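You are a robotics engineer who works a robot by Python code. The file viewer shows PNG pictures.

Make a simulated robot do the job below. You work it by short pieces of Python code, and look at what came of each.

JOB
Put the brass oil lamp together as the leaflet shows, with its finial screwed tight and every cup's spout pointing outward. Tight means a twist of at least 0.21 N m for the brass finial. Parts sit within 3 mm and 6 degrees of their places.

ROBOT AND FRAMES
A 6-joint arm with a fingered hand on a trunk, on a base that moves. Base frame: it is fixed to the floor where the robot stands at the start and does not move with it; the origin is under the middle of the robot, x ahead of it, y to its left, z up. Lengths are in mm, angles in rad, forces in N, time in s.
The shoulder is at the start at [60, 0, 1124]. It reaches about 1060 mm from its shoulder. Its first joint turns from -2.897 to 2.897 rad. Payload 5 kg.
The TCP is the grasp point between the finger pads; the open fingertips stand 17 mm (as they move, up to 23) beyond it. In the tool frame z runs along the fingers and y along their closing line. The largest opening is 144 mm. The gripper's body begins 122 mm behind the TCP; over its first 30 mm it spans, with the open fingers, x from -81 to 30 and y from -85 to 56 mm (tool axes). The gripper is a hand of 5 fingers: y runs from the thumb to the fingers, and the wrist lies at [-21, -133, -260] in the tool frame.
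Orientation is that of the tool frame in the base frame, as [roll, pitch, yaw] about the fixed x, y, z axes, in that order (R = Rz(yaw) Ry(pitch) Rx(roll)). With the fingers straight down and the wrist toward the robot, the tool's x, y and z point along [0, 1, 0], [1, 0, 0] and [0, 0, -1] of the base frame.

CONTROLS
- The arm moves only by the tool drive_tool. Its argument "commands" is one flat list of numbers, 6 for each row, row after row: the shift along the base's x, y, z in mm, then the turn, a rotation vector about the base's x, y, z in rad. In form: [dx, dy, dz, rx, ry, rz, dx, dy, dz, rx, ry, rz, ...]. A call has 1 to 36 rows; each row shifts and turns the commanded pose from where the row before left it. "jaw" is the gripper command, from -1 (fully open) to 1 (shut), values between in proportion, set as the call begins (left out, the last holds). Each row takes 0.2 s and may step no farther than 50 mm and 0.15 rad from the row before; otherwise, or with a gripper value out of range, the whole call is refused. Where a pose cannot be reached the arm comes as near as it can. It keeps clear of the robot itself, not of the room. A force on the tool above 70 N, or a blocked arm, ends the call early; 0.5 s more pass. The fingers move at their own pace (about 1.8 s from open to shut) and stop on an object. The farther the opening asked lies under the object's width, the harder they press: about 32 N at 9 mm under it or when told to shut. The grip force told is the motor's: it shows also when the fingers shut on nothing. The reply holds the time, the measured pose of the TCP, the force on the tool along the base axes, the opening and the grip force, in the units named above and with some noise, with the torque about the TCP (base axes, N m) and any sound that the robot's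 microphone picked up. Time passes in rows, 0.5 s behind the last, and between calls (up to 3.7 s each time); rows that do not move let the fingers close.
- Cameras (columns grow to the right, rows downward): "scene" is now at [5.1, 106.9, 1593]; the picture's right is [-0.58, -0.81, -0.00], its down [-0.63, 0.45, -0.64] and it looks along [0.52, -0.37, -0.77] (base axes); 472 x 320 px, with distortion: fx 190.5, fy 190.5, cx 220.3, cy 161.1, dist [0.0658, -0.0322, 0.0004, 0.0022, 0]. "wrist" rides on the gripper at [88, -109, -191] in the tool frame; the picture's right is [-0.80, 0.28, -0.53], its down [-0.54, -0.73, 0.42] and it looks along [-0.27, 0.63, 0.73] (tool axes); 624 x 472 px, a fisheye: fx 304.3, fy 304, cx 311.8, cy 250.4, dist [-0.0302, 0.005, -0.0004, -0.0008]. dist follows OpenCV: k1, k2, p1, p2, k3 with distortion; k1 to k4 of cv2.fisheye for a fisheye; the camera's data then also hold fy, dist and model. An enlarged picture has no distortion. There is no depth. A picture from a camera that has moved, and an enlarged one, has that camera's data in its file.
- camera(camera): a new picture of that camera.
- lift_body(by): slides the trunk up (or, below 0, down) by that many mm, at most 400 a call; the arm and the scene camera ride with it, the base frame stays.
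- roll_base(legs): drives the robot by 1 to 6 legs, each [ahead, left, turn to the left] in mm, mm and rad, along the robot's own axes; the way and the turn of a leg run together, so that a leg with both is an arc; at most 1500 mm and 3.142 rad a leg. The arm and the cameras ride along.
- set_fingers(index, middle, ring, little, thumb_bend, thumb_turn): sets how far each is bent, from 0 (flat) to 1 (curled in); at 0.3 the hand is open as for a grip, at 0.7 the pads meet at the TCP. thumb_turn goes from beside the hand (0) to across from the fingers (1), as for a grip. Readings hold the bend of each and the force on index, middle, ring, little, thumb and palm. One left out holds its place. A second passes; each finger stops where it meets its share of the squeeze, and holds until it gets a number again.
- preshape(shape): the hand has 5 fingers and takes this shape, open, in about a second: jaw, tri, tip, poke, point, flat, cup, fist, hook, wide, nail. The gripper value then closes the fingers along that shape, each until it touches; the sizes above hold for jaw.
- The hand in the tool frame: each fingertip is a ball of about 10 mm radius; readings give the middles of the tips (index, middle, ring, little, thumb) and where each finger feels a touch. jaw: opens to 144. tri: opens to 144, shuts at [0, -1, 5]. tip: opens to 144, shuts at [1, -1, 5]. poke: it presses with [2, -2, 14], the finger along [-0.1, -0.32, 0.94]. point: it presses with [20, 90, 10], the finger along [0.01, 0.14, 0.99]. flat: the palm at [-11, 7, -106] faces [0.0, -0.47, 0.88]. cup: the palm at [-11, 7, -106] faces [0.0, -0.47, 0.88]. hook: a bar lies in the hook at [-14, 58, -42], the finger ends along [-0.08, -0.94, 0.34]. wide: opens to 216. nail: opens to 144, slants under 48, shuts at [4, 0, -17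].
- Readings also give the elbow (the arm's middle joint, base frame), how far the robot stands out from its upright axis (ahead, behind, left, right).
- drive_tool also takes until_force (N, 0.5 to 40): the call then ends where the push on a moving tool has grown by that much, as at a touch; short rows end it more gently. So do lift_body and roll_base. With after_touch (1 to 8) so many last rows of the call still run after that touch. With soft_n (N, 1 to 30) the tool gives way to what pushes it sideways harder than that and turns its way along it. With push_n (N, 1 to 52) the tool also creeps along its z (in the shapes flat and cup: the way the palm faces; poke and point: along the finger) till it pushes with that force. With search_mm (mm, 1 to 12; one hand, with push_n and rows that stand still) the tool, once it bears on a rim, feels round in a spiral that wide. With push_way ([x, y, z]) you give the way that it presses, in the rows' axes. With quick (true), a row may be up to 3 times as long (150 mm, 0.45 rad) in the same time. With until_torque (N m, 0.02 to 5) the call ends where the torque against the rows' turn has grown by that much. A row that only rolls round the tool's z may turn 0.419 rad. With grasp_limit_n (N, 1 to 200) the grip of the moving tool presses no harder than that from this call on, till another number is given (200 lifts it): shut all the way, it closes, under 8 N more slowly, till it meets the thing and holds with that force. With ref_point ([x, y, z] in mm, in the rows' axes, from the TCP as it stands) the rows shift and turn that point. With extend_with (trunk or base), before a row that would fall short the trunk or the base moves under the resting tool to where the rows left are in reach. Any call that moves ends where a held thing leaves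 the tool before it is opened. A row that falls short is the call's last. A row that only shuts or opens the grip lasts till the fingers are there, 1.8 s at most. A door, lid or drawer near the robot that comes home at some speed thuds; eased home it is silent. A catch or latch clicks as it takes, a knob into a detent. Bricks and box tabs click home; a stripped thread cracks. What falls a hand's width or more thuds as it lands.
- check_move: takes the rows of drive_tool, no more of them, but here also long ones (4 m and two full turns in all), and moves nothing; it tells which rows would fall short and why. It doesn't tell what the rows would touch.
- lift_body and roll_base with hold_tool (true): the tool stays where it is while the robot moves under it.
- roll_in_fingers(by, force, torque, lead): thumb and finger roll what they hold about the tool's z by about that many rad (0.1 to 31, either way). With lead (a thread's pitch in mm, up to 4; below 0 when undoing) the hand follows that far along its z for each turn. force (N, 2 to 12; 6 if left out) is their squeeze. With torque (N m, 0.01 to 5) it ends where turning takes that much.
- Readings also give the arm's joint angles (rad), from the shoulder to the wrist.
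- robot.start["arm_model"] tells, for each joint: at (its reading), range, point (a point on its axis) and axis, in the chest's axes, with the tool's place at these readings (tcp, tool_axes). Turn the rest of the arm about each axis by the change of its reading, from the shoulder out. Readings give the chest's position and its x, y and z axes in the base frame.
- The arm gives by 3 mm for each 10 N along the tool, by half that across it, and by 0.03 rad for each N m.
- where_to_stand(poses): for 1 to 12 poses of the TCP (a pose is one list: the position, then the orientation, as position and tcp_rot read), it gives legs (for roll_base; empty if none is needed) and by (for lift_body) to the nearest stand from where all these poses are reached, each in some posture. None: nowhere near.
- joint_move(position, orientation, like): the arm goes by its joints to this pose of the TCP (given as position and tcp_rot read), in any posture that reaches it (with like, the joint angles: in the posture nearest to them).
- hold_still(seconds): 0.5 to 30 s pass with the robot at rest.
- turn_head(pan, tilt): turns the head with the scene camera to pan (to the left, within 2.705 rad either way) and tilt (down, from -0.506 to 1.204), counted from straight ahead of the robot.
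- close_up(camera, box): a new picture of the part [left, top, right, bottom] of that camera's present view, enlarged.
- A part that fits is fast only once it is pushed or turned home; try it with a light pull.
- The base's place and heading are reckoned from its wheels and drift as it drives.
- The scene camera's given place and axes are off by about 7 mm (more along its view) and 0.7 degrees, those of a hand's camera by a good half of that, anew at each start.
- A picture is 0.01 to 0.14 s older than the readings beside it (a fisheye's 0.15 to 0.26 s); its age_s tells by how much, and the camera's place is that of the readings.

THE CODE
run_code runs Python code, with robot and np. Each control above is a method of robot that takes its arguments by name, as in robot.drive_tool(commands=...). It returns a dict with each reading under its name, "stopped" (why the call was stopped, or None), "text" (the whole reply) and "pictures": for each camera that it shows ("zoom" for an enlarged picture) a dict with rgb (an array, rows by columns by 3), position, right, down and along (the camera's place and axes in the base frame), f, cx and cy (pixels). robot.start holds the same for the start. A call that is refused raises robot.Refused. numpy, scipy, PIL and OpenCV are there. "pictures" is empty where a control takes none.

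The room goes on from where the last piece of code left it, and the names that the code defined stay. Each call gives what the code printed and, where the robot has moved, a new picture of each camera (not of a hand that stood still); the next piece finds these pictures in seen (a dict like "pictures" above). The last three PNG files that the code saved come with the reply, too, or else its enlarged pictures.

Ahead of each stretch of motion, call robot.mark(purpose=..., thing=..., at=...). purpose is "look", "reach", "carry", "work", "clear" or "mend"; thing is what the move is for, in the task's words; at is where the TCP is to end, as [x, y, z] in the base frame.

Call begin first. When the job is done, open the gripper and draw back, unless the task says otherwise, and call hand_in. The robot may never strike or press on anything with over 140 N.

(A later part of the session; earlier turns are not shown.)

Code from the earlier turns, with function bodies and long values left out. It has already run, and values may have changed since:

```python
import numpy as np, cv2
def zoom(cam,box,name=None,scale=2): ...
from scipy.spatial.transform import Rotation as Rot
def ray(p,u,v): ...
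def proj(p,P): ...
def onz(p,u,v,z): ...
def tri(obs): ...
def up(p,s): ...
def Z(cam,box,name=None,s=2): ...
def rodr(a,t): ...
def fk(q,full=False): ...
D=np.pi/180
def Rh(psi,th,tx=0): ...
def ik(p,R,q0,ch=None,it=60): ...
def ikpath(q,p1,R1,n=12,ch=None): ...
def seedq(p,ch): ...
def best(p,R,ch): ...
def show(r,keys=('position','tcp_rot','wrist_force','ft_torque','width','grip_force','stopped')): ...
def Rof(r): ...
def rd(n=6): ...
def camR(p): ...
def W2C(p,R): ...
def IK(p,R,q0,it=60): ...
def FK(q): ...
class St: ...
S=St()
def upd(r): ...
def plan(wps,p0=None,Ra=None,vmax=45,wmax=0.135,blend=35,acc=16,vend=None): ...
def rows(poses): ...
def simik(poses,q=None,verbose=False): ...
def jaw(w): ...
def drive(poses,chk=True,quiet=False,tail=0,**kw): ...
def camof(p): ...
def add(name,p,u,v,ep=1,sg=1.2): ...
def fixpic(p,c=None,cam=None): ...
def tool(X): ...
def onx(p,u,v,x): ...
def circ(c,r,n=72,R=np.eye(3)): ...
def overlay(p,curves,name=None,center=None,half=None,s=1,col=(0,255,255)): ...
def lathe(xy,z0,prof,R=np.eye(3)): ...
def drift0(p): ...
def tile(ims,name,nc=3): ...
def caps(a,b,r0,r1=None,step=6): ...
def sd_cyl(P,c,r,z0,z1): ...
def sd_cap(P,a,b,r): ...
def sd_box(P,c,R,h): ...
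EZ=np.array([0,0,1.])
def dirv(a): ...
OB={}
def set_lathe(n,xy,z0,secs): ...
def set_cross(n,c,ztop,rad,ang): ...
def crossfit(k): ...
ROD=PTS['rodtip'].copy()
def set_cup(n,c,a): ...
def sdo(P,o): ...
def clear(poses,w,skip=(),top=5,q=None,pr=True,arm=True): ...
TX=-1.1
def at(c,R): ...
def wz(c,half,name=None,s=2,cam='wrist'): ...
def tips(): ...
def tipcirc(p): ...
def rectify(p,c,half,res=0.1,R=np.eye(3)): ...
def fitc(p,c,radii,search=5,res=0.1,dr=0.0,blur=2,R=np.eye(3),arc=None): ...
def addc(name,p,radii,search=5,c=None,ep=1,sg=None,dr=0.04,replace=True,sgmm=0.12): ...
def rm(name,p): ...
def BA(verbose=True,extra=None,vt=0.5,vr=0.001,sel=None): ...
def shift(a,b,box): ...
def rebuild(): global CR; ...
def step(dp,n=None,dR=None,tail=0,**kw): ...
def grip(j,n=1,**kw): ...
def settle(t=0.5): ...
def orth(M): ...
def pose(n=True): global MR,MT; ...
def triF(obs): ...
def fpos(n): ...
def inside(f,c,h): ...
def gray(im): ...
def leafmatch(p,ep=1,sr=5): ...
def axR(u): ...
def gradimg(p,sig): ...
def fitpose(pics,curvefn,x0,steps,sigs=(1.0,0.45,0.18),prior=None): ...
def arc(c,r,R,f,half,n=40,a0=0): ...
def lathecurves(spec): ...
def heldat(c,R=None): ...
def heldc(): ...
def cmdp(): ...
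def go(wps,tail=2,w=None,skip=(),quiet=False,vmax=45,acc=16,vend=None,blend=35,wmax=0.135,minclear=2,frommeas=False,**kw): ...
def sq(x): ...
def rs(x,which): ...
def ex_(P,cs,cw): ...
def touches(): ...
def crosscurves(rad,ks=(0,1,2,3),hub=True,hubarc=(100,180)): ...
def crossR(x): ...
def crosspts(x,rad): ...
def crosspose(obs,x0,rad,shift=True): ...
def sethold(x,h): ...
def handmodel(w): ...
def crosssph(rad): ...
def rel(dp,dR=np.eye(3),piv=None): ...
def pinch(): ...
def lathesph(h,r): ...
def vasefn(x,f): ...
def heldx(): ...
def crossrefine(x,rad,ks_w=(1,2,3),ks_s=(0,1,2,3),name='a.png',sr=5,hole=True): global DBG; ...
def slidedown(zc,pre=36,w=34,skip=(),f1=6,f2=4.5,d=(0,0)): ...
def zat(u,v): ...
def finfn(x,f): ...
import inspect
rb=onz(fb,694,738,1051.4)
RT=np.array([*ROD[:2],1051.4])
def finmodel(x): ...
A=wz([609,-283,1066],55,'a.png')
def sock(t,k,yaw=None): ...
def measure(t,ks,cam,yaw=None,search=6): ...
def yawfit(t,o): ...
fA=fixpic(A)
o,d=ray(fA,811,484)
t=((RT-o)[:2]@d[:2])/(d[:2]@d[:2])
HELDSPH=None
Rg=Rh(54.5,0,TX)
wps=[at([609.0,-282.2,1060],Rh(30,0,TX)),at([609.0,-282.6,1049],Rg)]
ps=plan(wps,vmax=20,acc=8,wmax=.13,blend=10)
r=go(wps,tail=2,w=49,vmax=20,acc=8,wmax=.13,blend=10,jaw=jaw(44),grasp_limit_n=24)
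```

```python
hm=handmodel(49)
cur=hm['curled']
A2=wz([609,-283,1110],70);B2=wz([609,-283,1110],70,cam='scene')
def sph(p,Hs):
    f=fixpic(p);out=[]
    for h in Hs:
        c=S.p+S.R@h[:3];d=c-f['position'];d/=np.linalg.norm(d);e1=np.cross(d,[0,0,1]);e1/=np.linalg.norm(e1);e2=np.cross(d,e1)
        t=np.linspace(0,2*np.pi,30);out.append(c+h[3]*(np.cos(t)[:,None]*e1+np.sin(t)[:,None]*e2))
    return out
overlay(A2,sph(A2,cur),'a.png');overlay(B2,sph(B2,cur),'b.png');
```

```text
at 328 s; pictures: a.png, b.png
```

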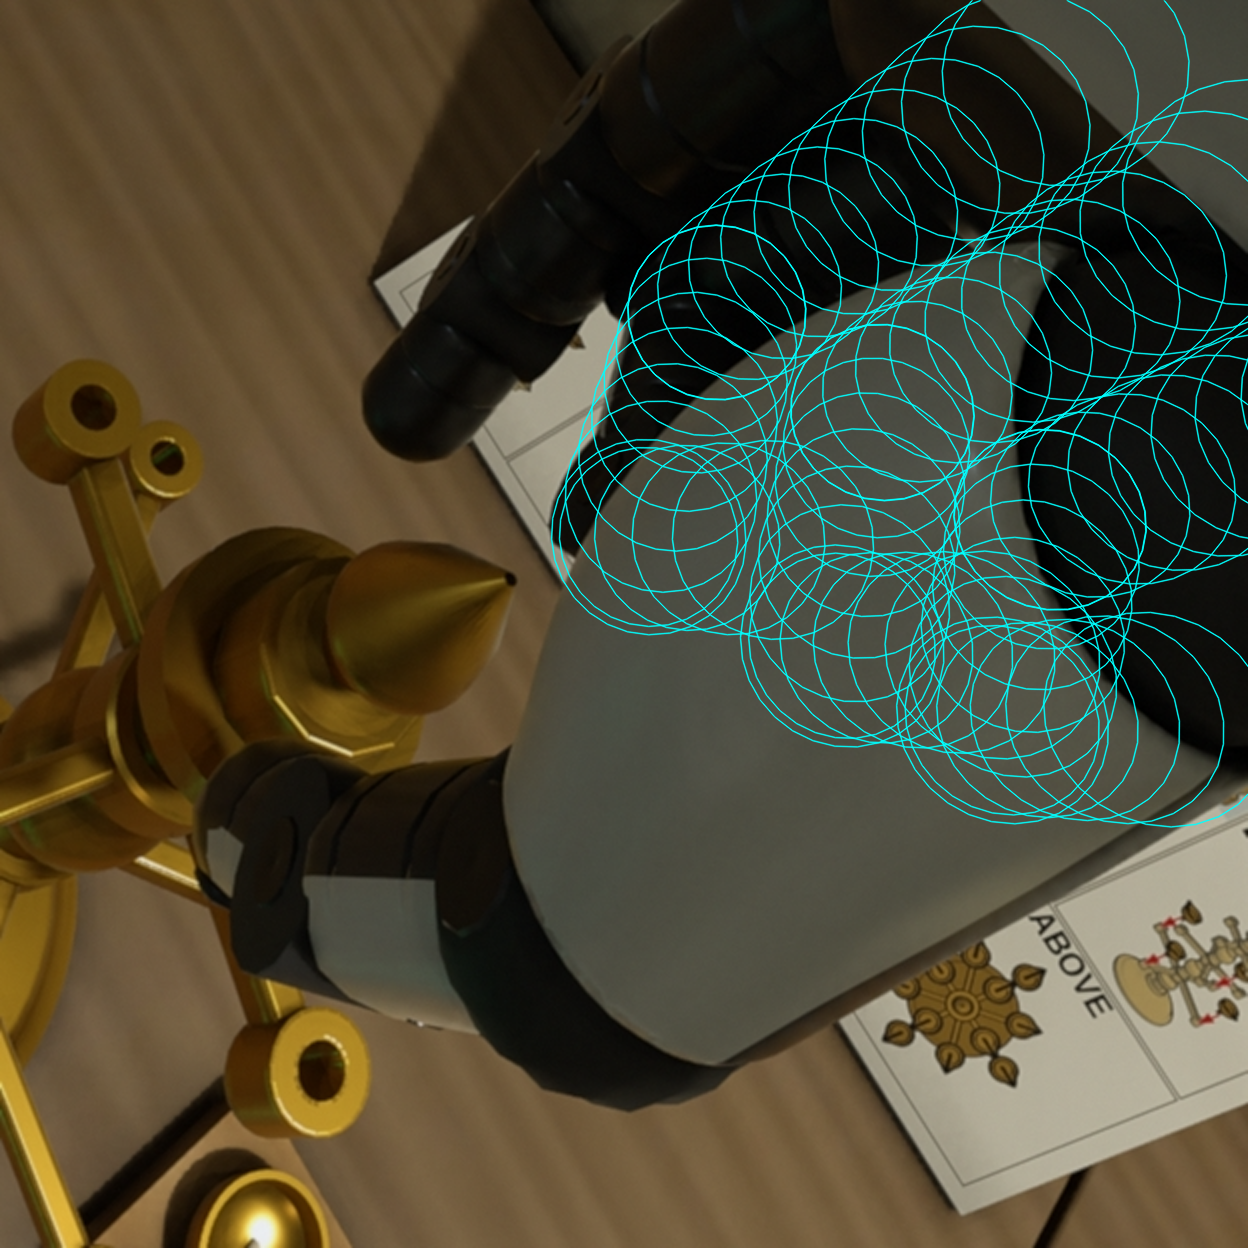

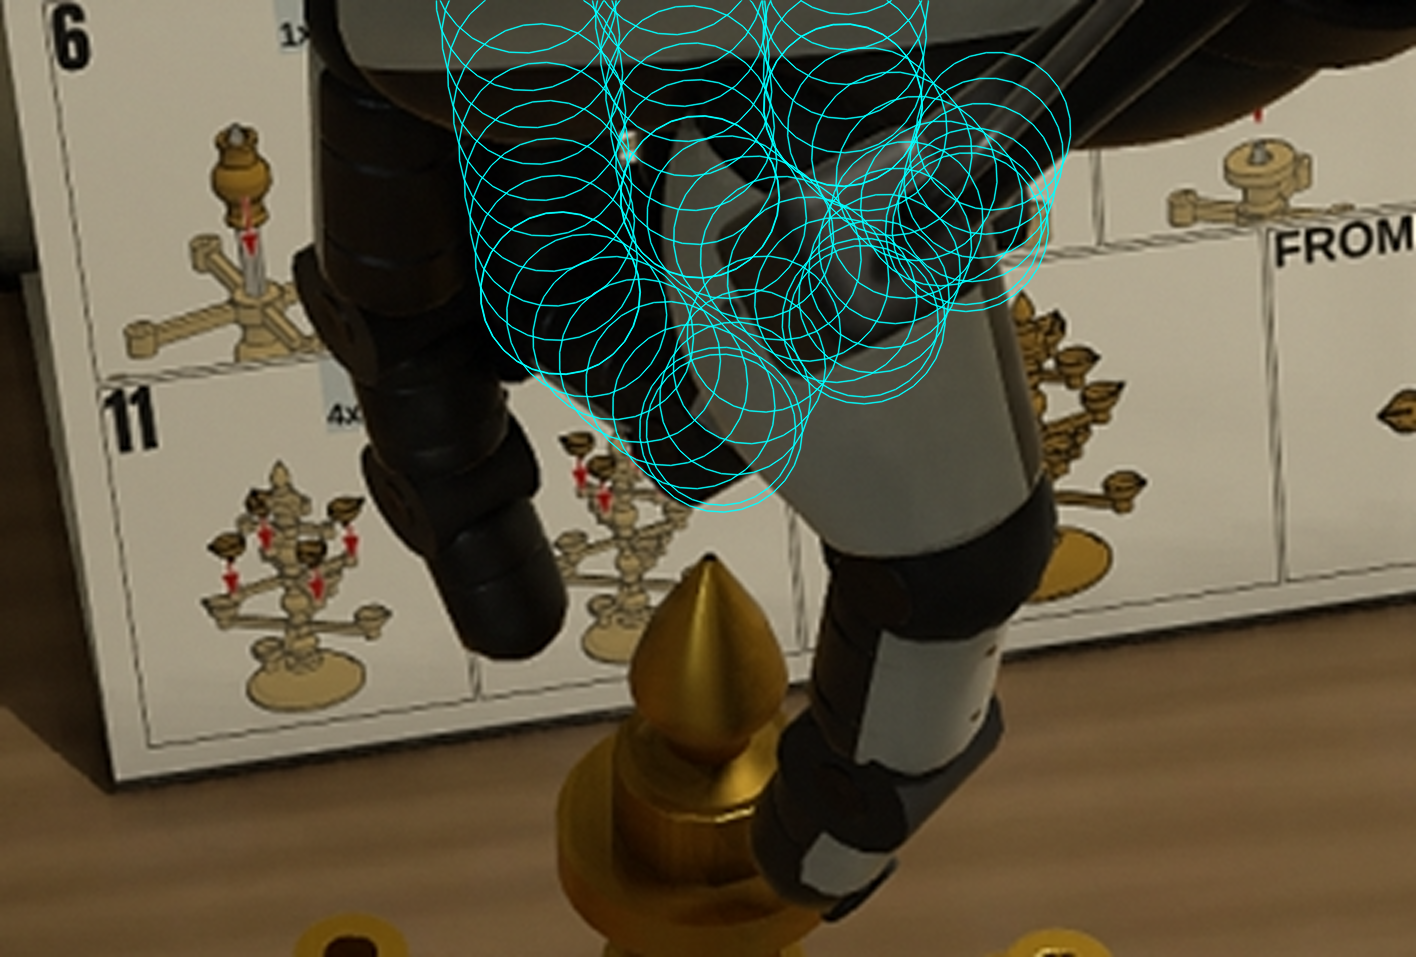

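```python
set_lathe('s_fin',ROD,1040.5,[(0,14,14.5),(14,38,12),(38,43,10.5),(43,47,8),(47,51,5.5),(51,55,3)])
for th in (6,9,12):
    Rg=Rh(54.5,th,TX)
    wps=[at([609.0,-282.2,1060],Rh(32,th*.7,TX)),at([609.0,-282.6,1049],Rg)]
    ps=plan(wps,vmax=20,acc=8,wmax=.13,blend=10);clear(ps,46)
    p0,R0=wps[-1];tw=[at([609,-282.6,1049],rodr(EZ,-a*D)@Rg) for a in range(0,61,5)];Q,_,_=simik(ps);simik(tw,Q[-1],True)
Rg=Rh(54.5,9,TX)
wps=[at([609.0,-282.2,1060],Rh(32,6.5,TX)),at([609.0,-282.6,1049],Rg)]
robot.mark(purpose='reach',thing='brass finial',at=list(wps[-1][0]))
r=go(wps,tail=2,w=46,vmax=20,acc=8,wmax=.13,blend=10,jaw=jaw(44),grasp_limit_n=24,minclear=1.5)
A=wz([609,-283,1060],55,'a.png');B=wz([609,-283,1060],48,'b.png',cam='scene')
print(r['fingertips'],pinch())
```

```text
clear [(1.6, 's_fin', 'curled', 8), (3.4, 's_cap', 'ttip', 8), (14.3, 'rod', 'ttip', 6), (36.5, 's_S', 'ttip', 8), (52.4, 's_v2', 'ttip', 8)]
rows 12 err 0.000 smin 0.166 q5 range 0.49 1.01 maxdq 0.26 qend [-0.26 -0.11  0.    2.18 -1.03  1.01  1.23]
clear [(3.1, 's_fin', 'curled', 8), (3.4, 's_cap', 'ttip', 8), (14.3, 'rod', 'ttip', 6), (36.4, 's_S', 'ttip', 8), (52.4, 's_v2', 'ttip', 8)]
rows 12 err 0.000 smin 0.166 q5 range 0.49 1.01 maxdq 0.26 qend [-0.26 -0.11  0.    2.18 -1.03  1.01  1.23]
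clear [(3.4, 's_cap', 'ttip', 8), (4.6, 's_fin', 'curled', 8), (14.3, 'rod', 'ttip', 6), (36.4, 's_S', 'ttip', 8), (52.4, 's_v2', 'ttip', 8)]
rows 12 err 0.000 smin 0.166 q5 range 0.49 1.01 maxdq 0.26 qend [-0.26 -0.11  0.    2.18 -1.03  1.01  1.23]
clear [(3.1, 's_fin', 'curled', 8), (3.4, 's_cap', 'ttip', 8), (14.3, 'rod', 'ttip', 6)]
t 330.3 rows 10 smin 0.14 err [ 0.48 -0.95 -0.58] [ 0.24 -0.06  0.02] F [-0.15, 0.17, 0.54] T [-0.03, 0.02, 0.02] w 45.5 ff 0.1 0.0 stop: None []
[[1.5, 31.8, 5.7], [-11.8, -4.6, -66.3], [-34.1, -10.5, -79.0], [-51.7, -12.4, -87.8], [0.5, -34.7, 4.6]] [ 609.48 -283.53 1048.41]
at 330 s; pictures: scene, wrist, a.png, b.png
```

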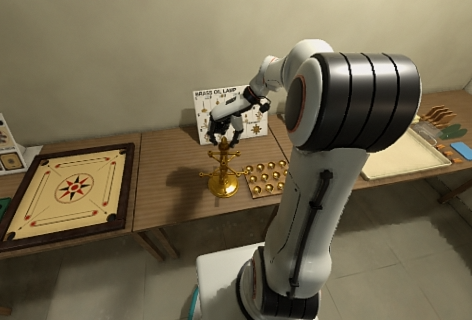

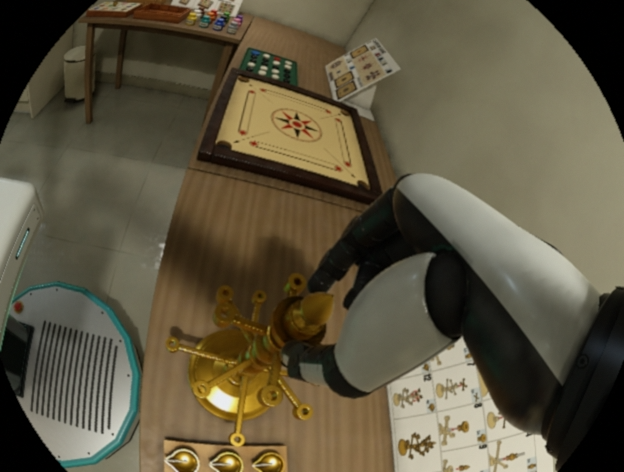

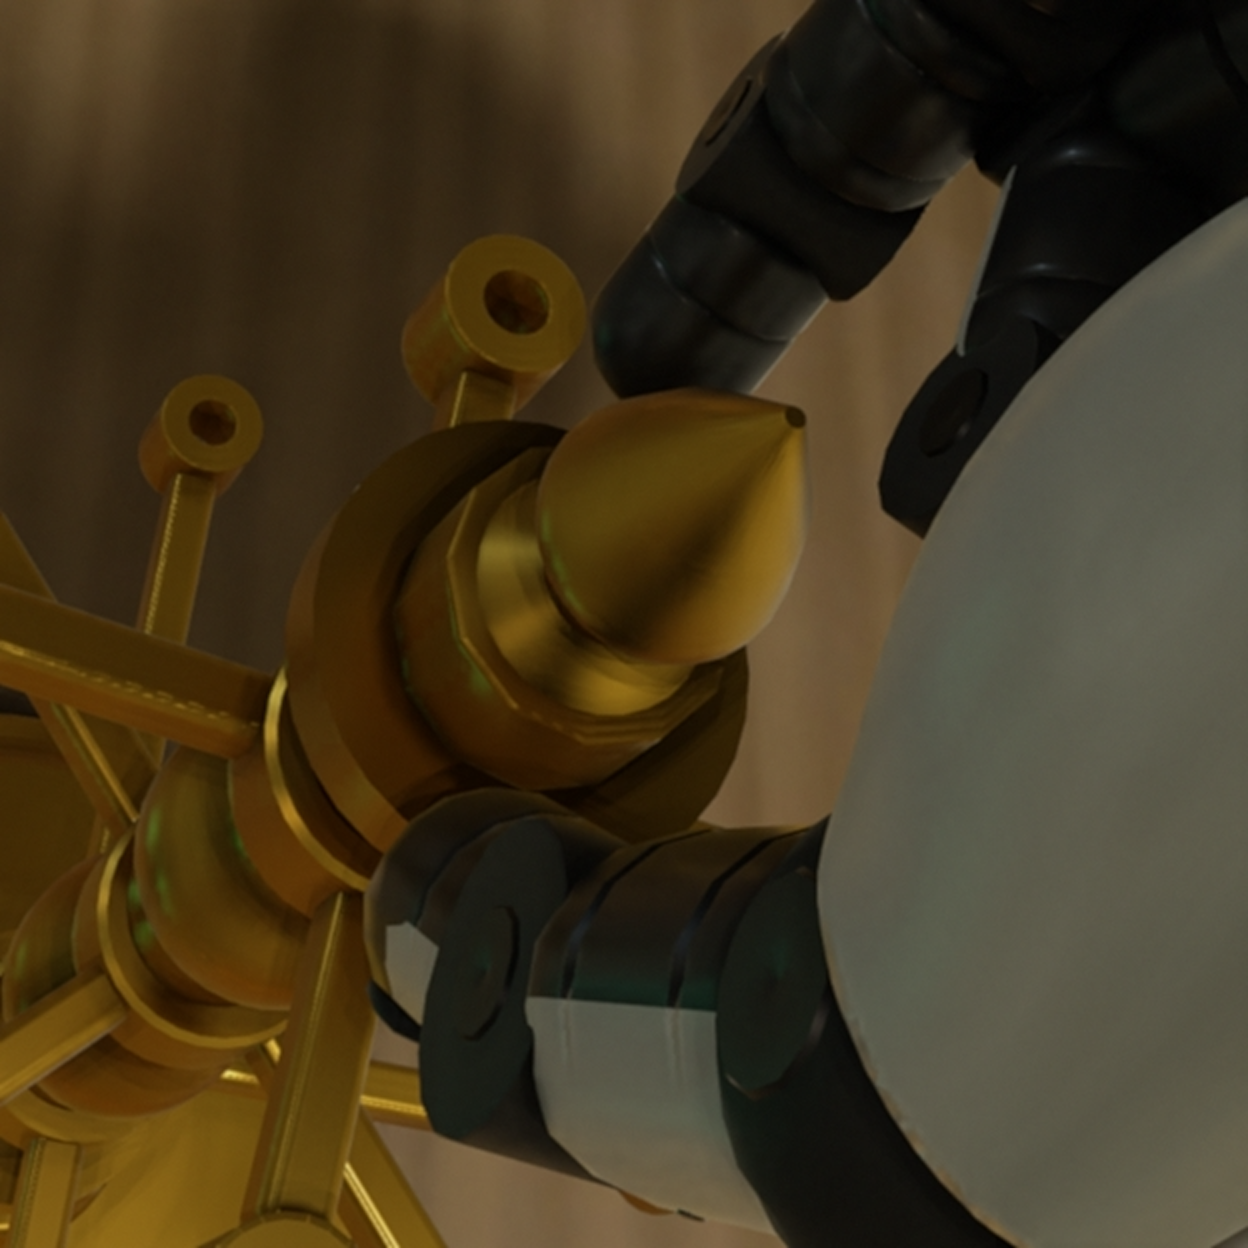

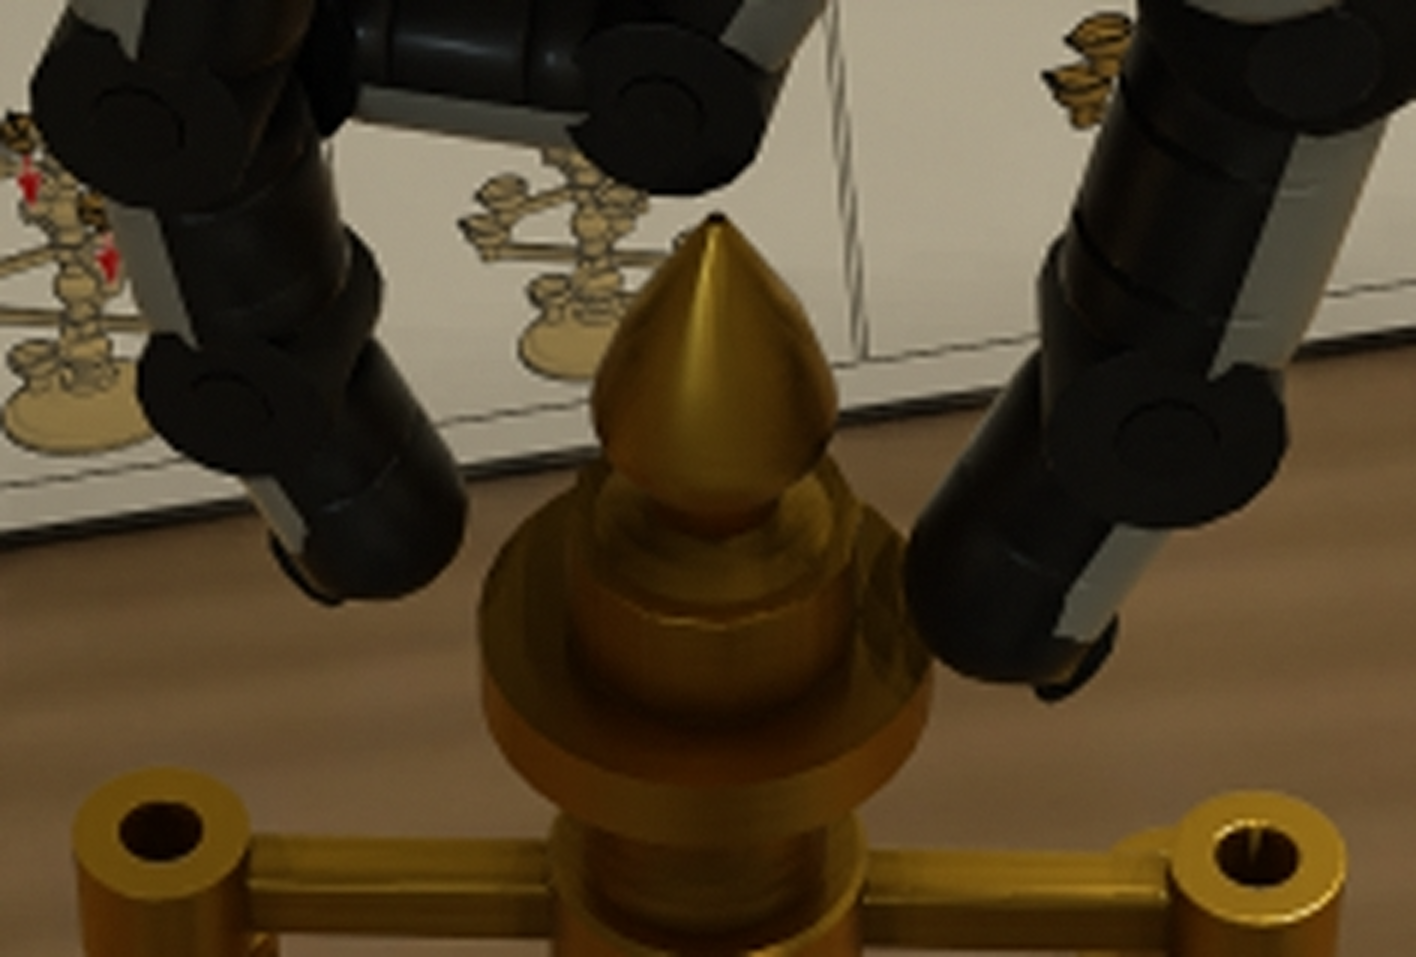

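```python
fA=fixpic(A);print('tip in wrist',onz(fA,795,416,1095.6))
for z in (1054.4,):
    V=np.array([onz(fA,u,v,z) for u,v in ((472,487),(449,555),(463,638),(514,708),(585,738),(660,728))])
    so=np.linalg.lstsq(np.c_[2*V[:,:2],np.ones(len(V))],(V[:,:2]**2).sum(1),rcond=None)[0];print(so[:2],np.sqrt(so[2]+so[:2]@so[:2]))
T=tips();print(T)
fB=dict(fixpic(B));fB['position']=fB['position']+RT-rb
print(proj(fB,[T[0],T[-1],[*ROD[:2],1048.4],[*ROD[:2],1095.6]]))
```

```text
tip in wrist [ 608.08 -281.8  1095.6 ]
[ 607.82 -281.45] 14.519920512614561
[[ 628.23 -255.13 1048.49]
 [ 590.41 -309.84 1047.89]]
[[ 388.18  518.97]
 [1036.48  592.48]
 [ 712.54  556.1 ]
 [ 717.26  214.09]]
at 330 s; pictures: none, as the robot has not moved
```

```python
TIER={'L':[105,858,-22.85],'M':[82,931.5,20.65],'S':[58,1005,-28.0]}
ROD=np.array([609.2,-282.6]) if len(ROD)==2 else np.array([609.2,-282.6,ROD[2]])
def locate(items,search=6,name='a.png',pr=True):
    """true = reading + shift; from sockets seen in the wrist camera"""
    Am=np.zeros((3,3));b=np.zeros(3);dbg=[];rs=[]
    for t,k in items:
        c=sock(t,k);p=wz(c,22);X,d,kk=fitc(p,c,[9.3,5.0],search,dr=.02);dbg.append(d)
        o=fixpic(p)['position'];u=(X-o)/np.linalg.norm(X-o);M=np.eye(3)-np.outer(u,u);Am+=M;b+=M@(c-o);rs.append((M,c-o,X-c))
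    sh=np.linalg.solve(Am,b)
    if pr: print('shift',sh,'res',[round(float(np.linalg.norm(M@(v-sh))),2) for M,v,_ in rs],'raw',[e[:2].round(1).tolist() for _,_,e in rs])
    if name: tile(dbg,name,4)
    return sh
sh=locate([('L',1),('L',2),('L',3),('M',1),('S',1),('S',2),('S',3),('M',3)])
print(proj(fixpic(A),[T[0],T[-1]]))
```

```text
shift [ 0.8  -1.07  0.12] res [0.17, 0.63, 0.37, 0.42, 0.36, 0.48, 0.42, 0.29] raw [[-0.8, 0.8], [-0.7, 1.7], [-1.2, 1.0], [-0.6, 0.7], [-0.6, 0.8], [-0.6, 1.5], [-1.1, 0.8], [-1.1, 1.2]]
[[669.53 340.76]
 [475.92 948.69]]
at 330 s; pictures: a.png
```

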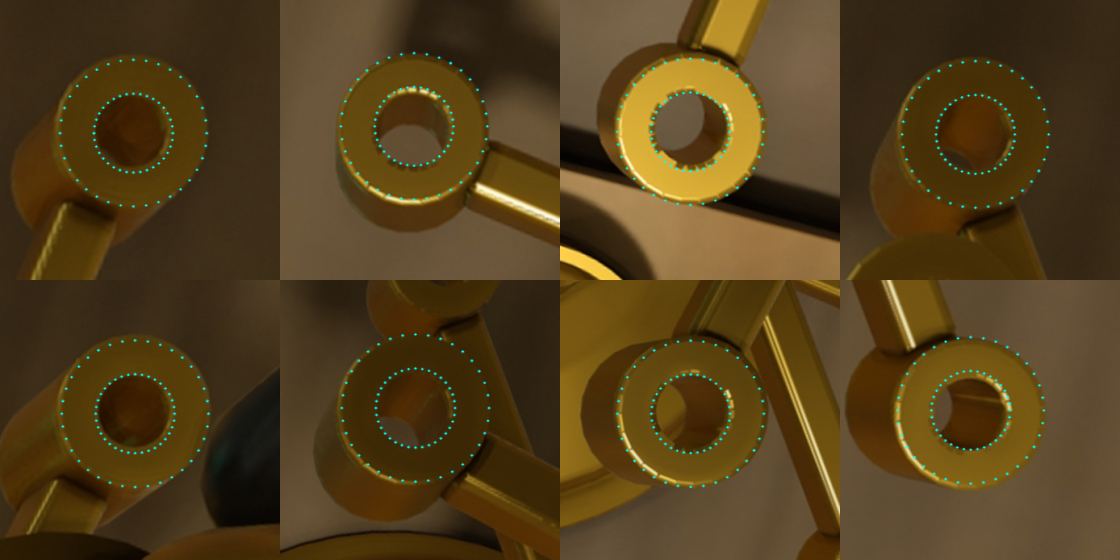

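```python
robot.mark(purpose='reach',thing='brass finial',at=list(S.p+[-1.4,1.2,.6]))
r=robot.drive_tool(commands=[-1.4,1.2,0.6,0,0,0]);upd(r);S.sum=S.sum+[-1.4,1.2,.6]
r=grip(1,3,grasp_limit_n=24);print(r.get('touch'),r.get('mean force'),r['ft_torque'])
pose();print(pinch())
A=wz([609,-283,1060],55,'a.png');B=wz([609,-283,1060],48,'b.png',cam='scene')
```

```text
{'position': [609.7, -282.2, 1053.5], 'tcp_rot': [3.116, -0.16, 2.521], 'wrist_force': [0.2, -1.0, 0.5], 'ft_torque': [0.02, -0.01, -0.11], 'width': 23.2, 'grip_force': 24.0, 'stopped': None}
  tips [2.0, 18.4, 5.9] [0.5, -25.4, 3.0] ff [23.3, 0.0, 0.1, 0.1, 23.4, 0.0]
[[0.1, 15.5, 10.5], None, None, None, [-0.1, -18.7, 5.5]] [0.2, -0.01, 0.92] [0.02, -0.01, -0.11]
[ 608.37 -281.99 1049.74]
at 333 s; pictures: scene, wrist, a.png, b.png
```

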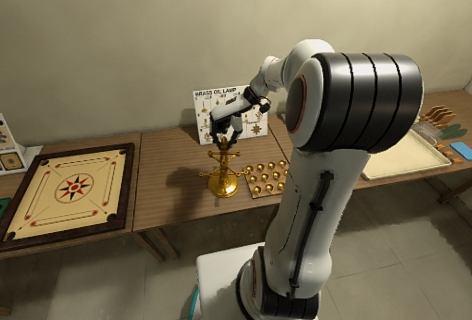

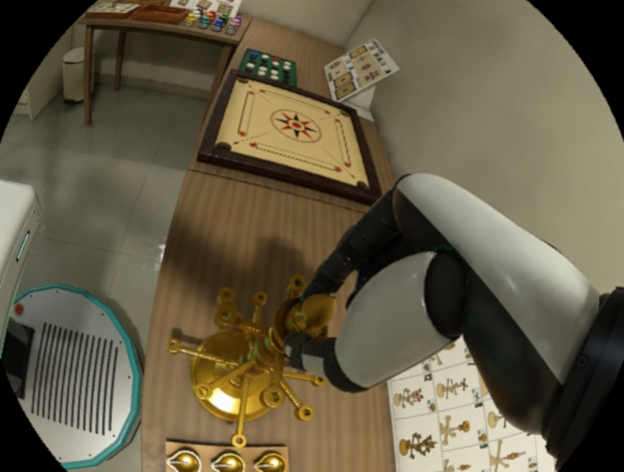

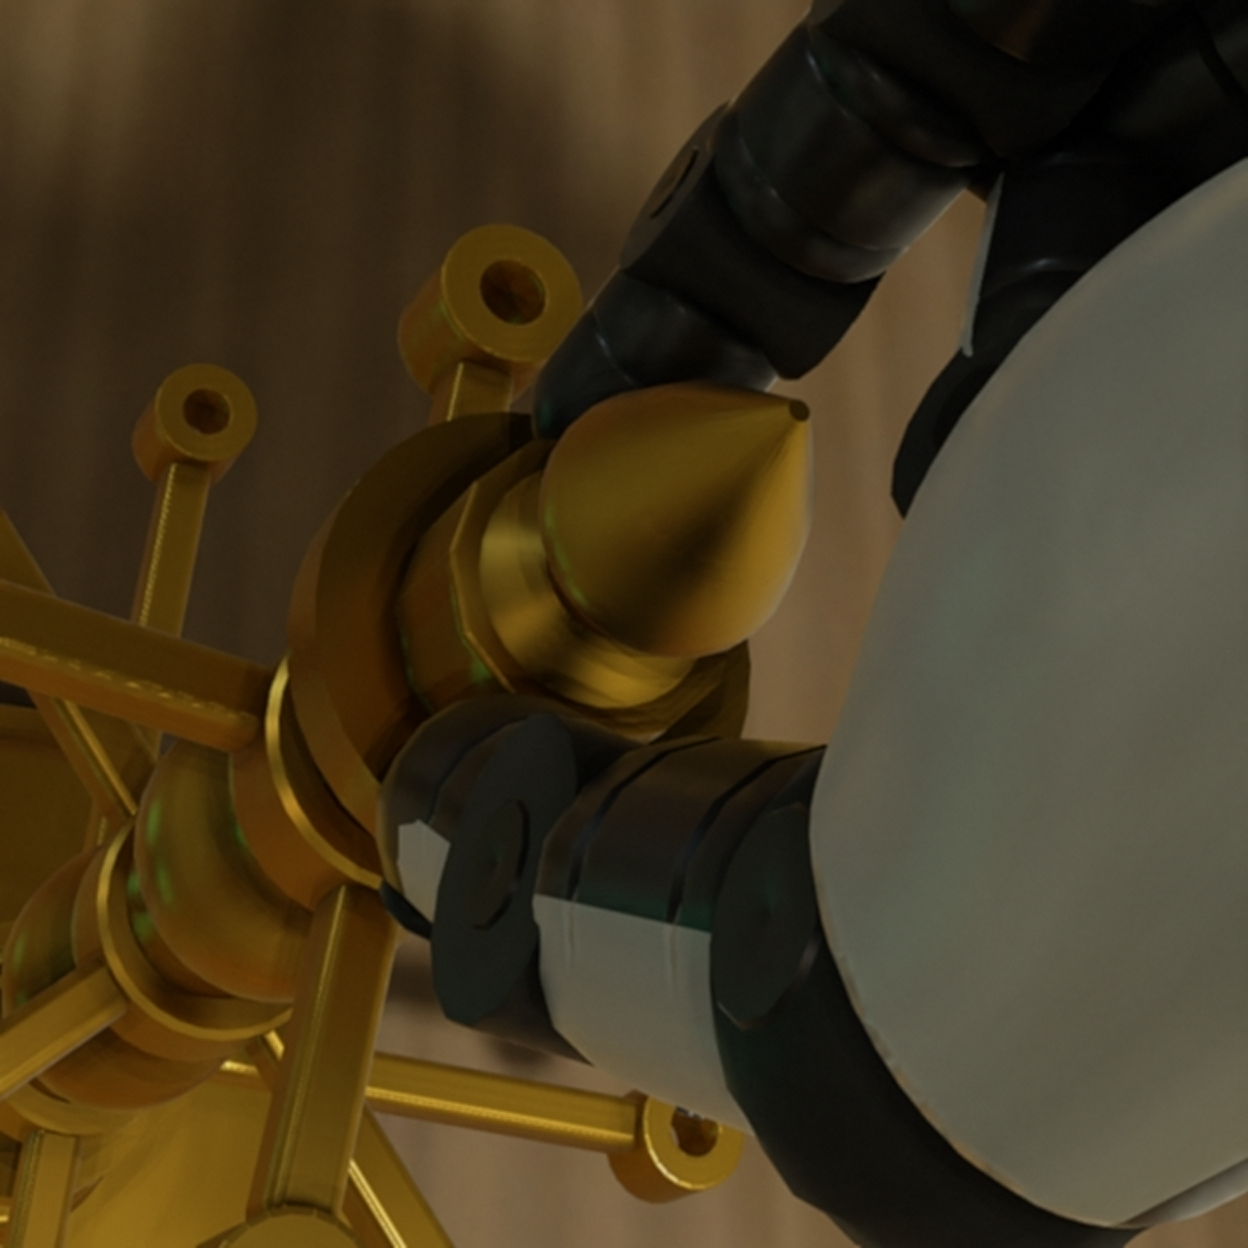

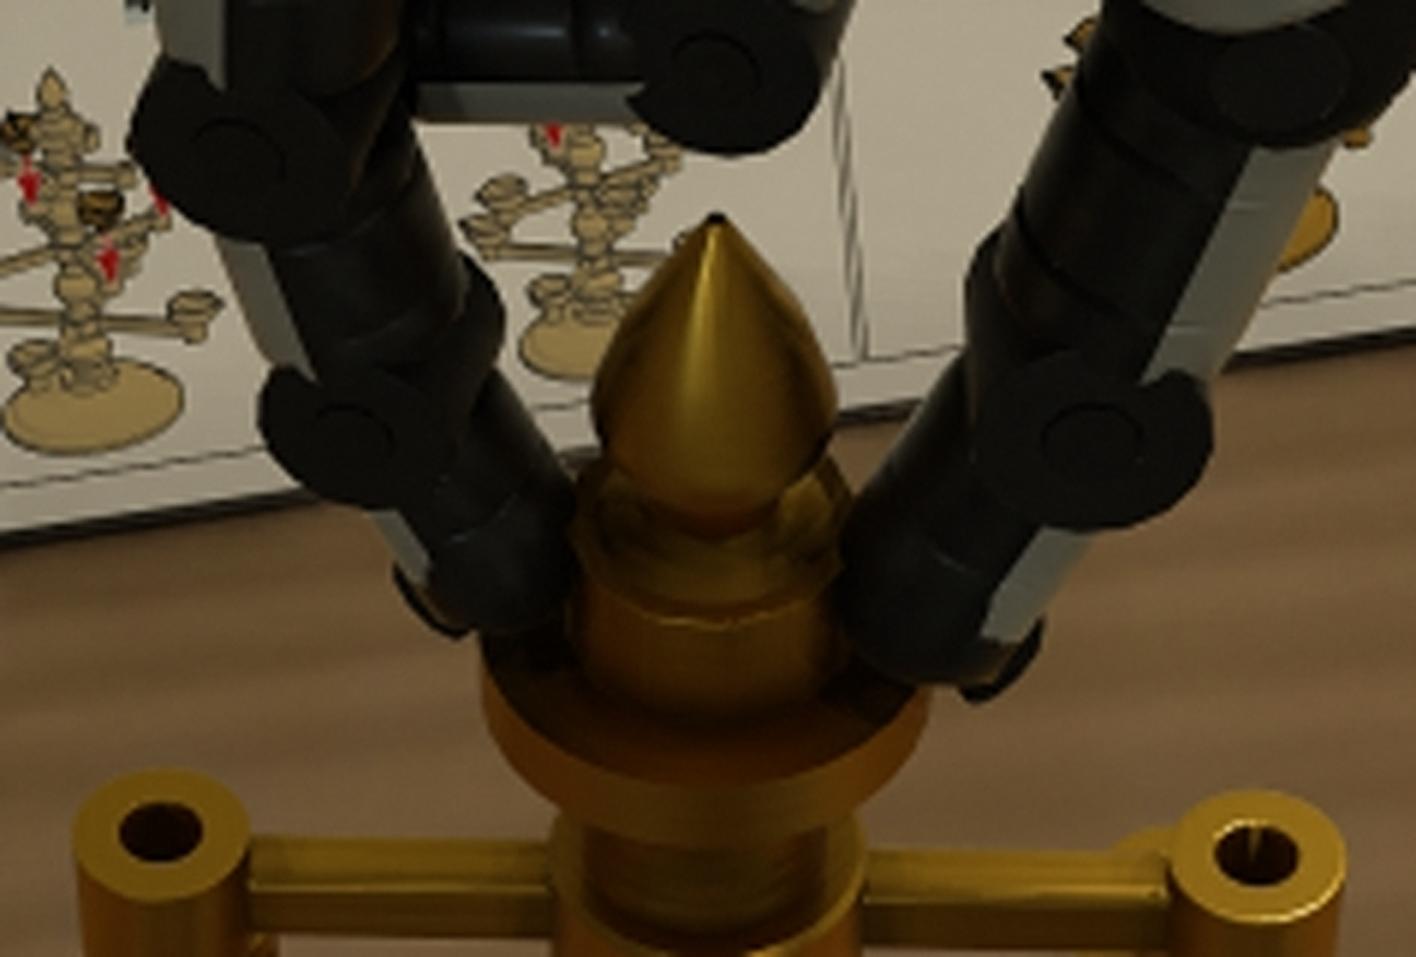

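```python
robot.mark(purpose='work',thing='brass finial',at=list(S.p))
ref=np.array([608.4,-281.8,1049.7])-S.p
R_before=S.R.copy()
r=robot.drive_tool(commands=[0,0,0,0,0,-0.02]*36,ref_point=list(ref),until_torque=0.37);upd(r);pose()
S.sum=np.zeros(3);S.offs=[S.p.copy()];S.Rc=S.R.copy()
print(r['text']);print('turned',Rot.from_matrix(S.R@R_before.T).as_rotvec()/D)
A=wz([609,-283,1060],55,'a.png');B=wz([609,-283,1060],48,'b.png',cam='scene')
```

```text
time_s: 343.9
position: [609.8, -282.3, 1055.0]
tcp_rot: [3.119, -0.161, 1.816]
wrist_force: [0.6, 0.3, 1.6]
ft_torque: [0.09, -0.14, 0.27]
width: 21.0
grip_force: 24.2
shape: tip
bend: [0.65, 1.0, 1.0, 1.0, 0.62, 1.0]
finger forces: [23.5, 0.0, 0.0, 0.0, 23.3, 0.1]
fingertips: [[0.6, 17.8, 6.4], [-11.7, -2.8, -83.0], [-35.0, -7.5, -91.4], [-51.4, -8.2, -100.1], [-0.1, -25.0, 4.1]]
touch: [[-2.9, 15.0, 12.6], -, -, -, [-0.7, -18.1, 4.9]]
joint angles: [0.253, -0.049, 0.0, 2.149, 0.578, 0.915, -1.461]
elbow: [162.2, -191.8, 1478.3]
joints allow a turn about the tool's z of: [0.349, -1.396]
trunk travel left (down, up): [-533.0, 57.0]
robot x, y, heading: [84.1, -165.4, -0.252]
stands out: [617.0, 319.0, 319.0, 319.0]
chest position: [87.0, -168.1, 1122.8]
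chest axes: [[0.9675, -0.2528, -0.0006], [0.2528, 0.9675, -0.0003], [0.0007, 0.0002, 1.0]]
head pan, tilt: [-0.201, 0.881]
turned [  0.1    0.16 -40.33]
at 344 s; pictures: scene, wrist, a.png, b.png
```

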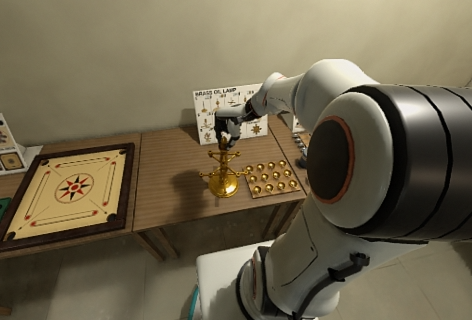

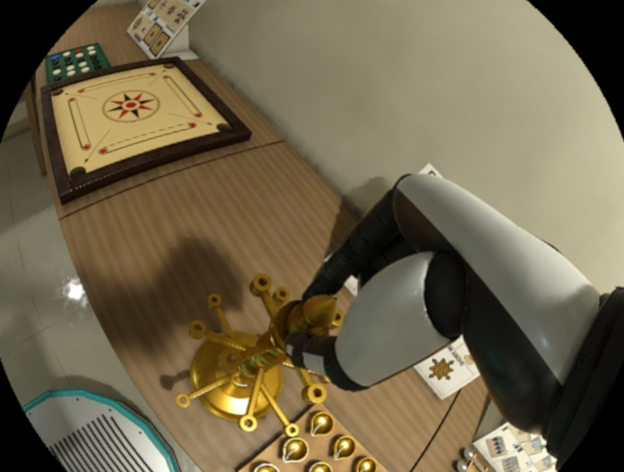

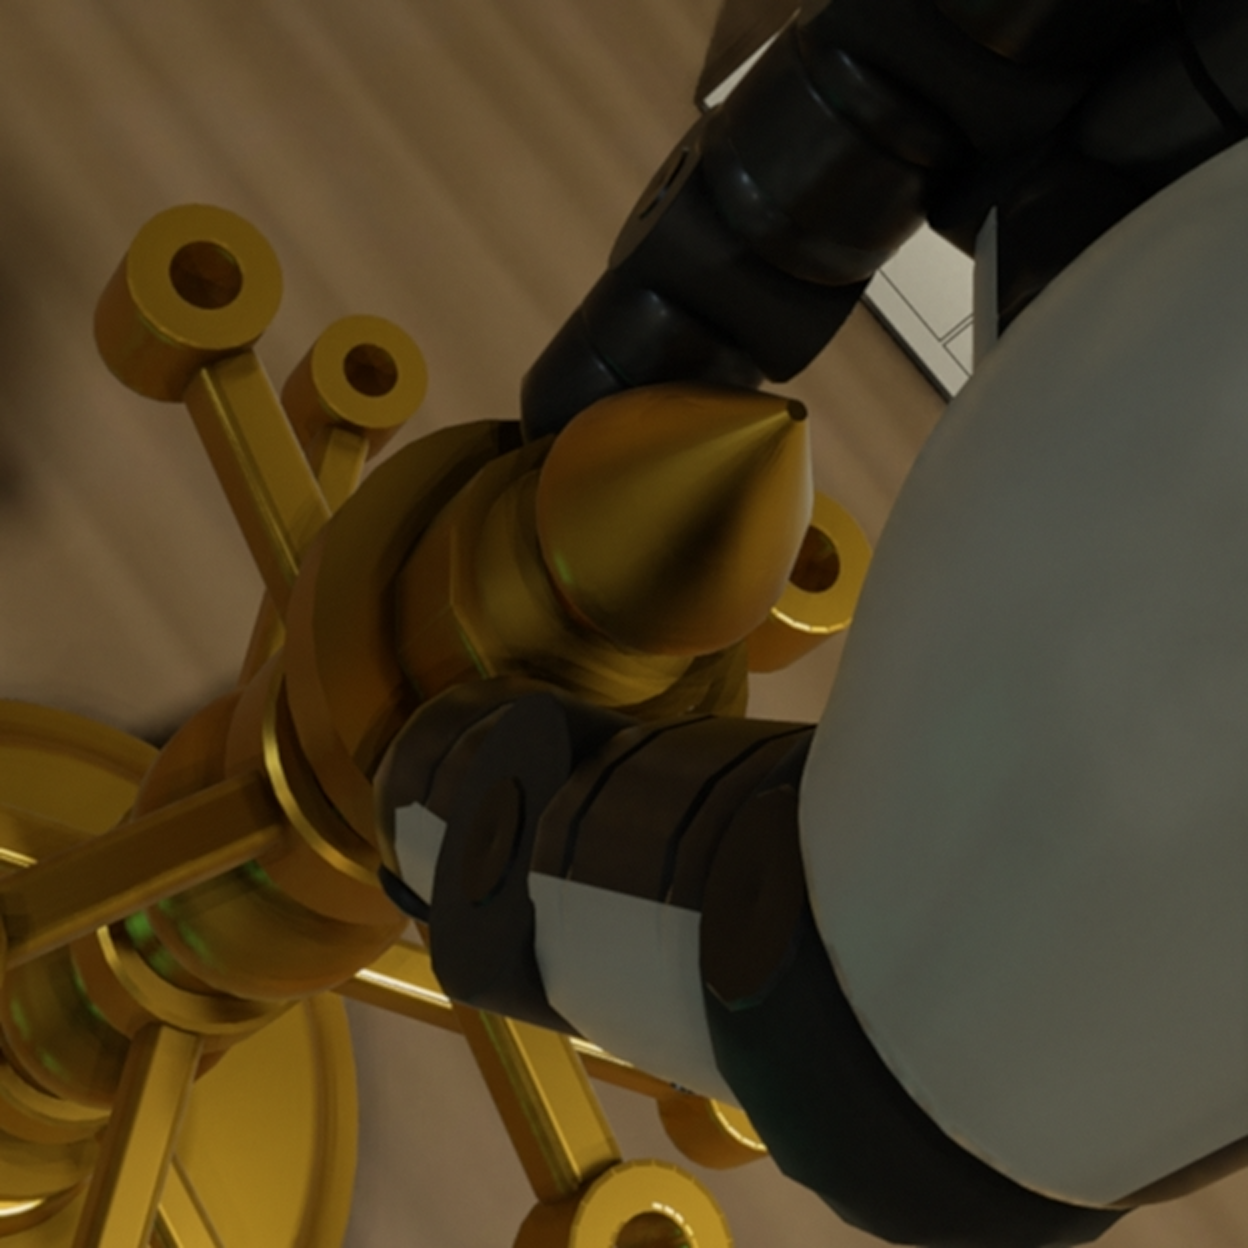

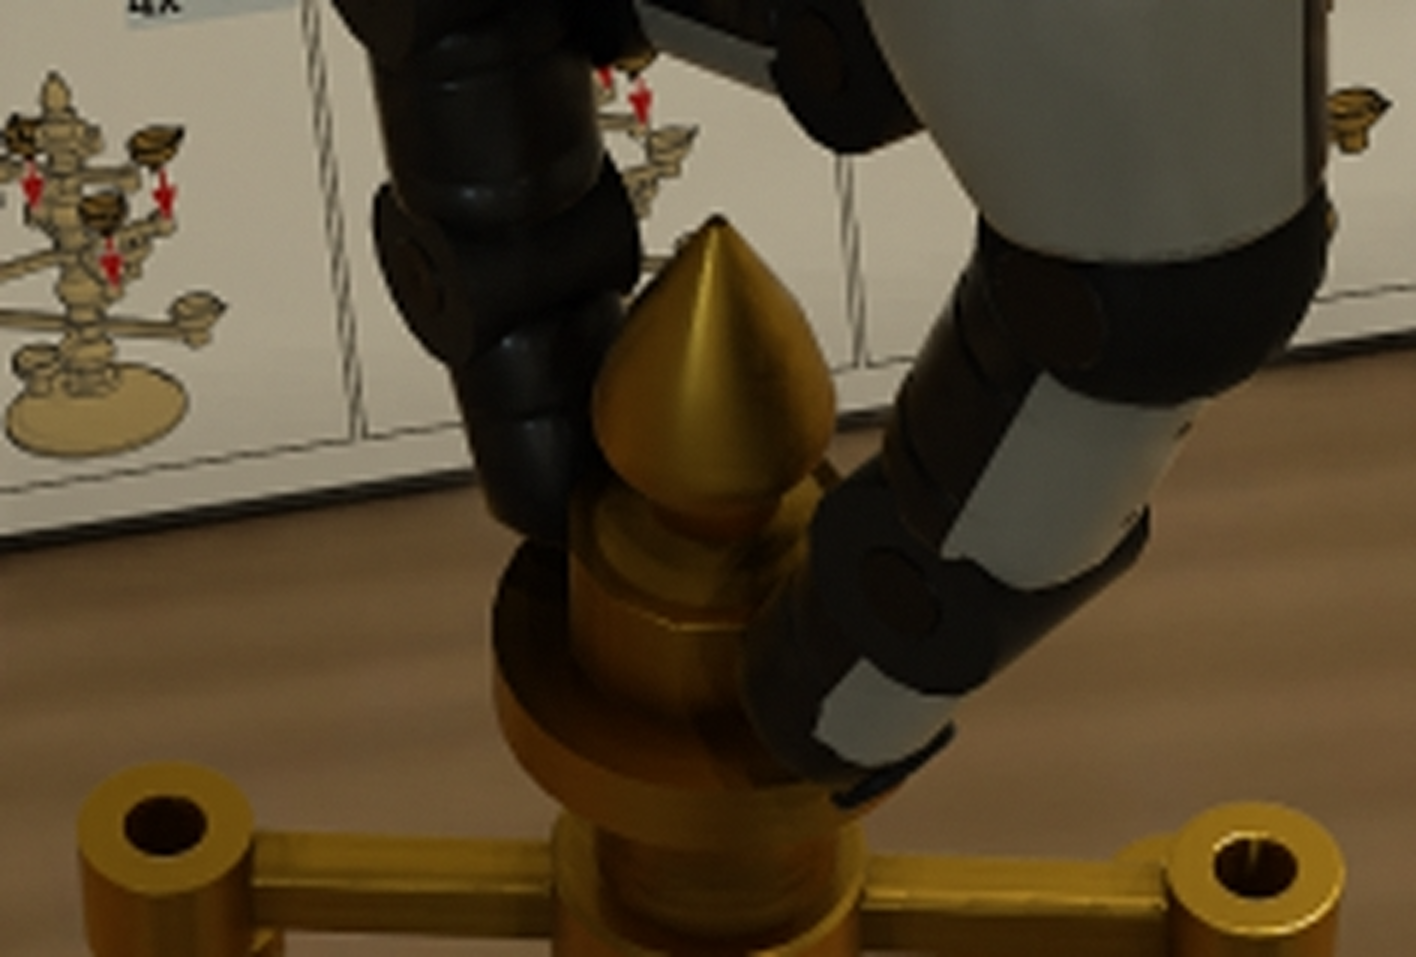

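```python
DB=[]
for t in 'LMS':
    for cam,ks in (('scene',(1,2,3) if t!='M' else (1,2)),):
        o,d=measure(t,ks,cam);DB+=d;print(t,cam,yawfit(t,o))
tile(DB,'a.png',4);
B=wz([609,-283,1045],32,'b.png',cam='scene')
fA=fixpic(A)
V=np.array([onz(fA,u,v,1054.4) for u,v in ((453,525),(452,605),(492,675))])
print(np.degrees(np.arctan2((V-[608.4,-281.8,0])[:,1],(V-[608.4,-281.8,0])[:,0])),np.hypot(*(V-[608.4,-281.8,0])[:,:2].T))
```

```text
L scene (np.float64(-23.07), array([ 608.9, -282.6]), np.float64(0.15))
M scene (np.float64(20.1), array([ 609.2, -283.2]), np.float64(0.1))
S scene (np.float64(-29.11), array([ 609.5, -283.1]), np.float64(0.19))
[103.49 134.48 164.86] [14.77 14.21 13.36]
at 344 s; pictures: a.png, b.png
```

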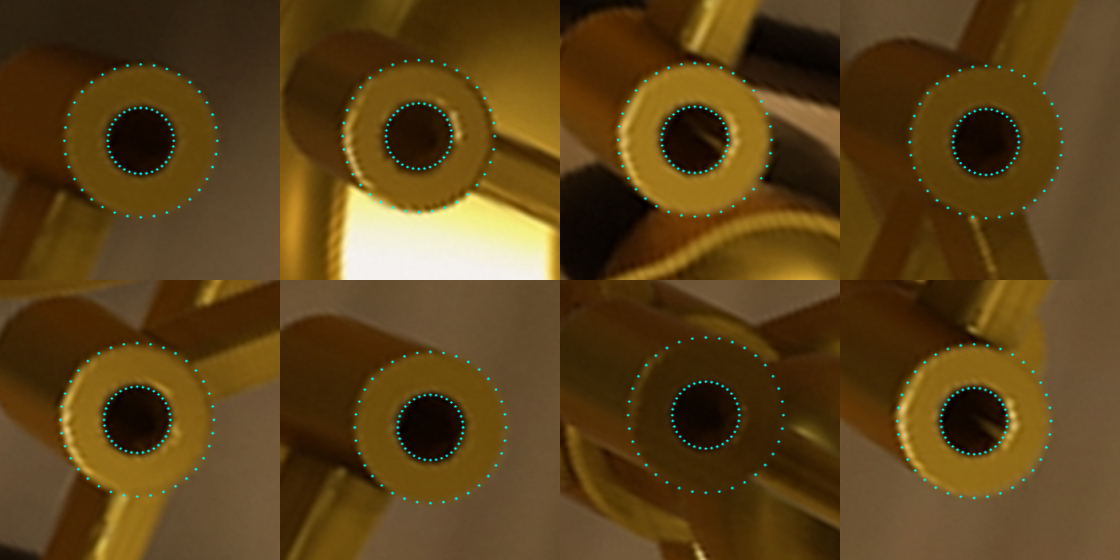

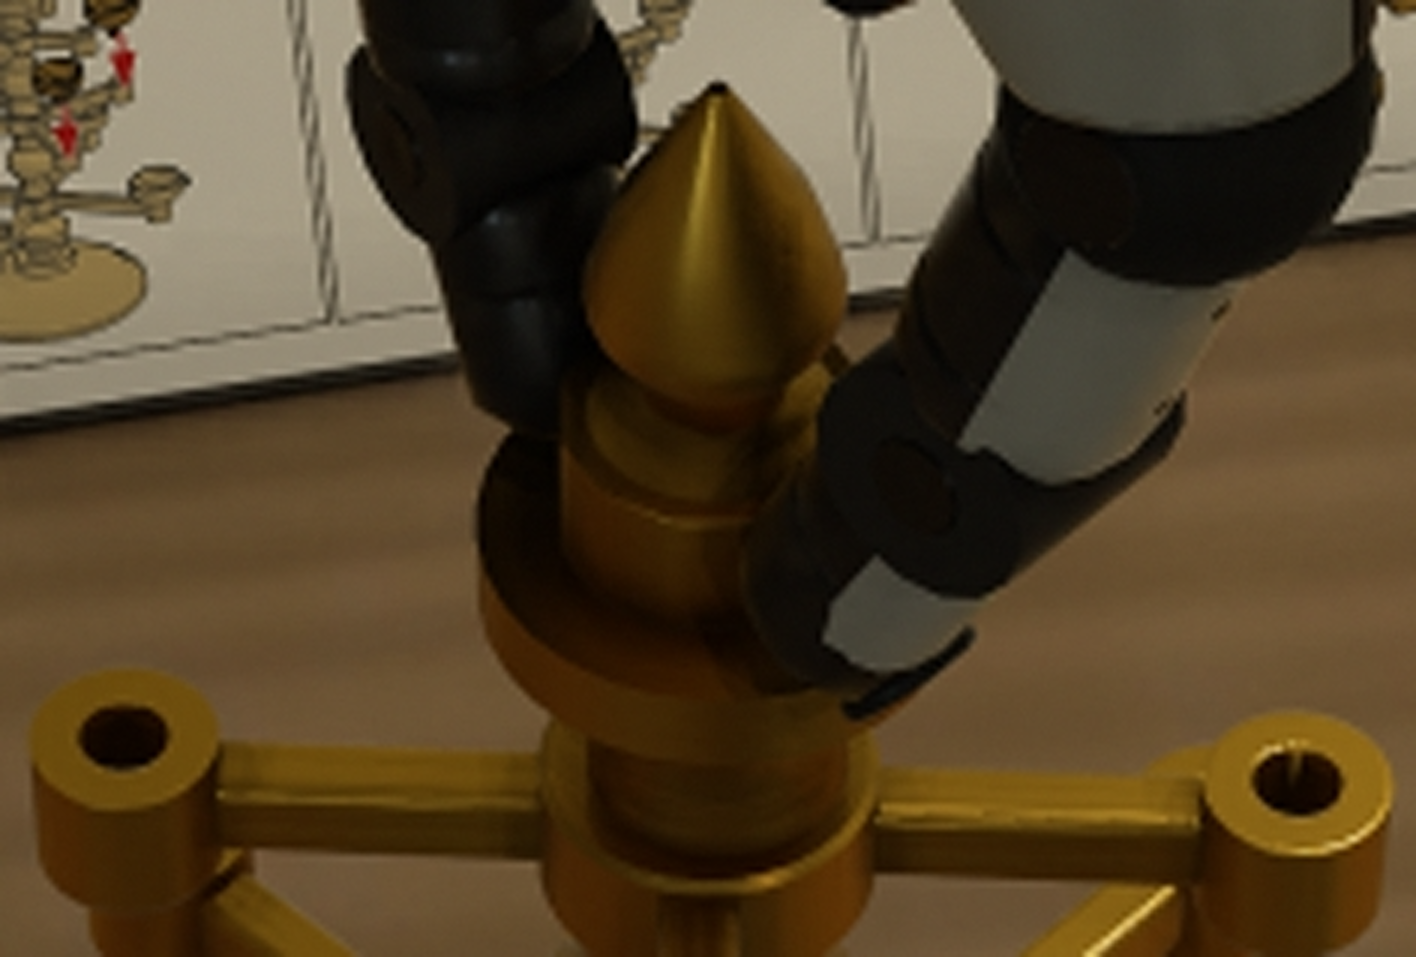

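```python
c=robot.camera(camera='wrist');print({k:v for k,v in c.items() if k not in('pictures',)})
```

```text
{'stopped': None, 'text': 'taken', 'taken': ''}
at 344 s; pictures: none, as the robot has not moved
```

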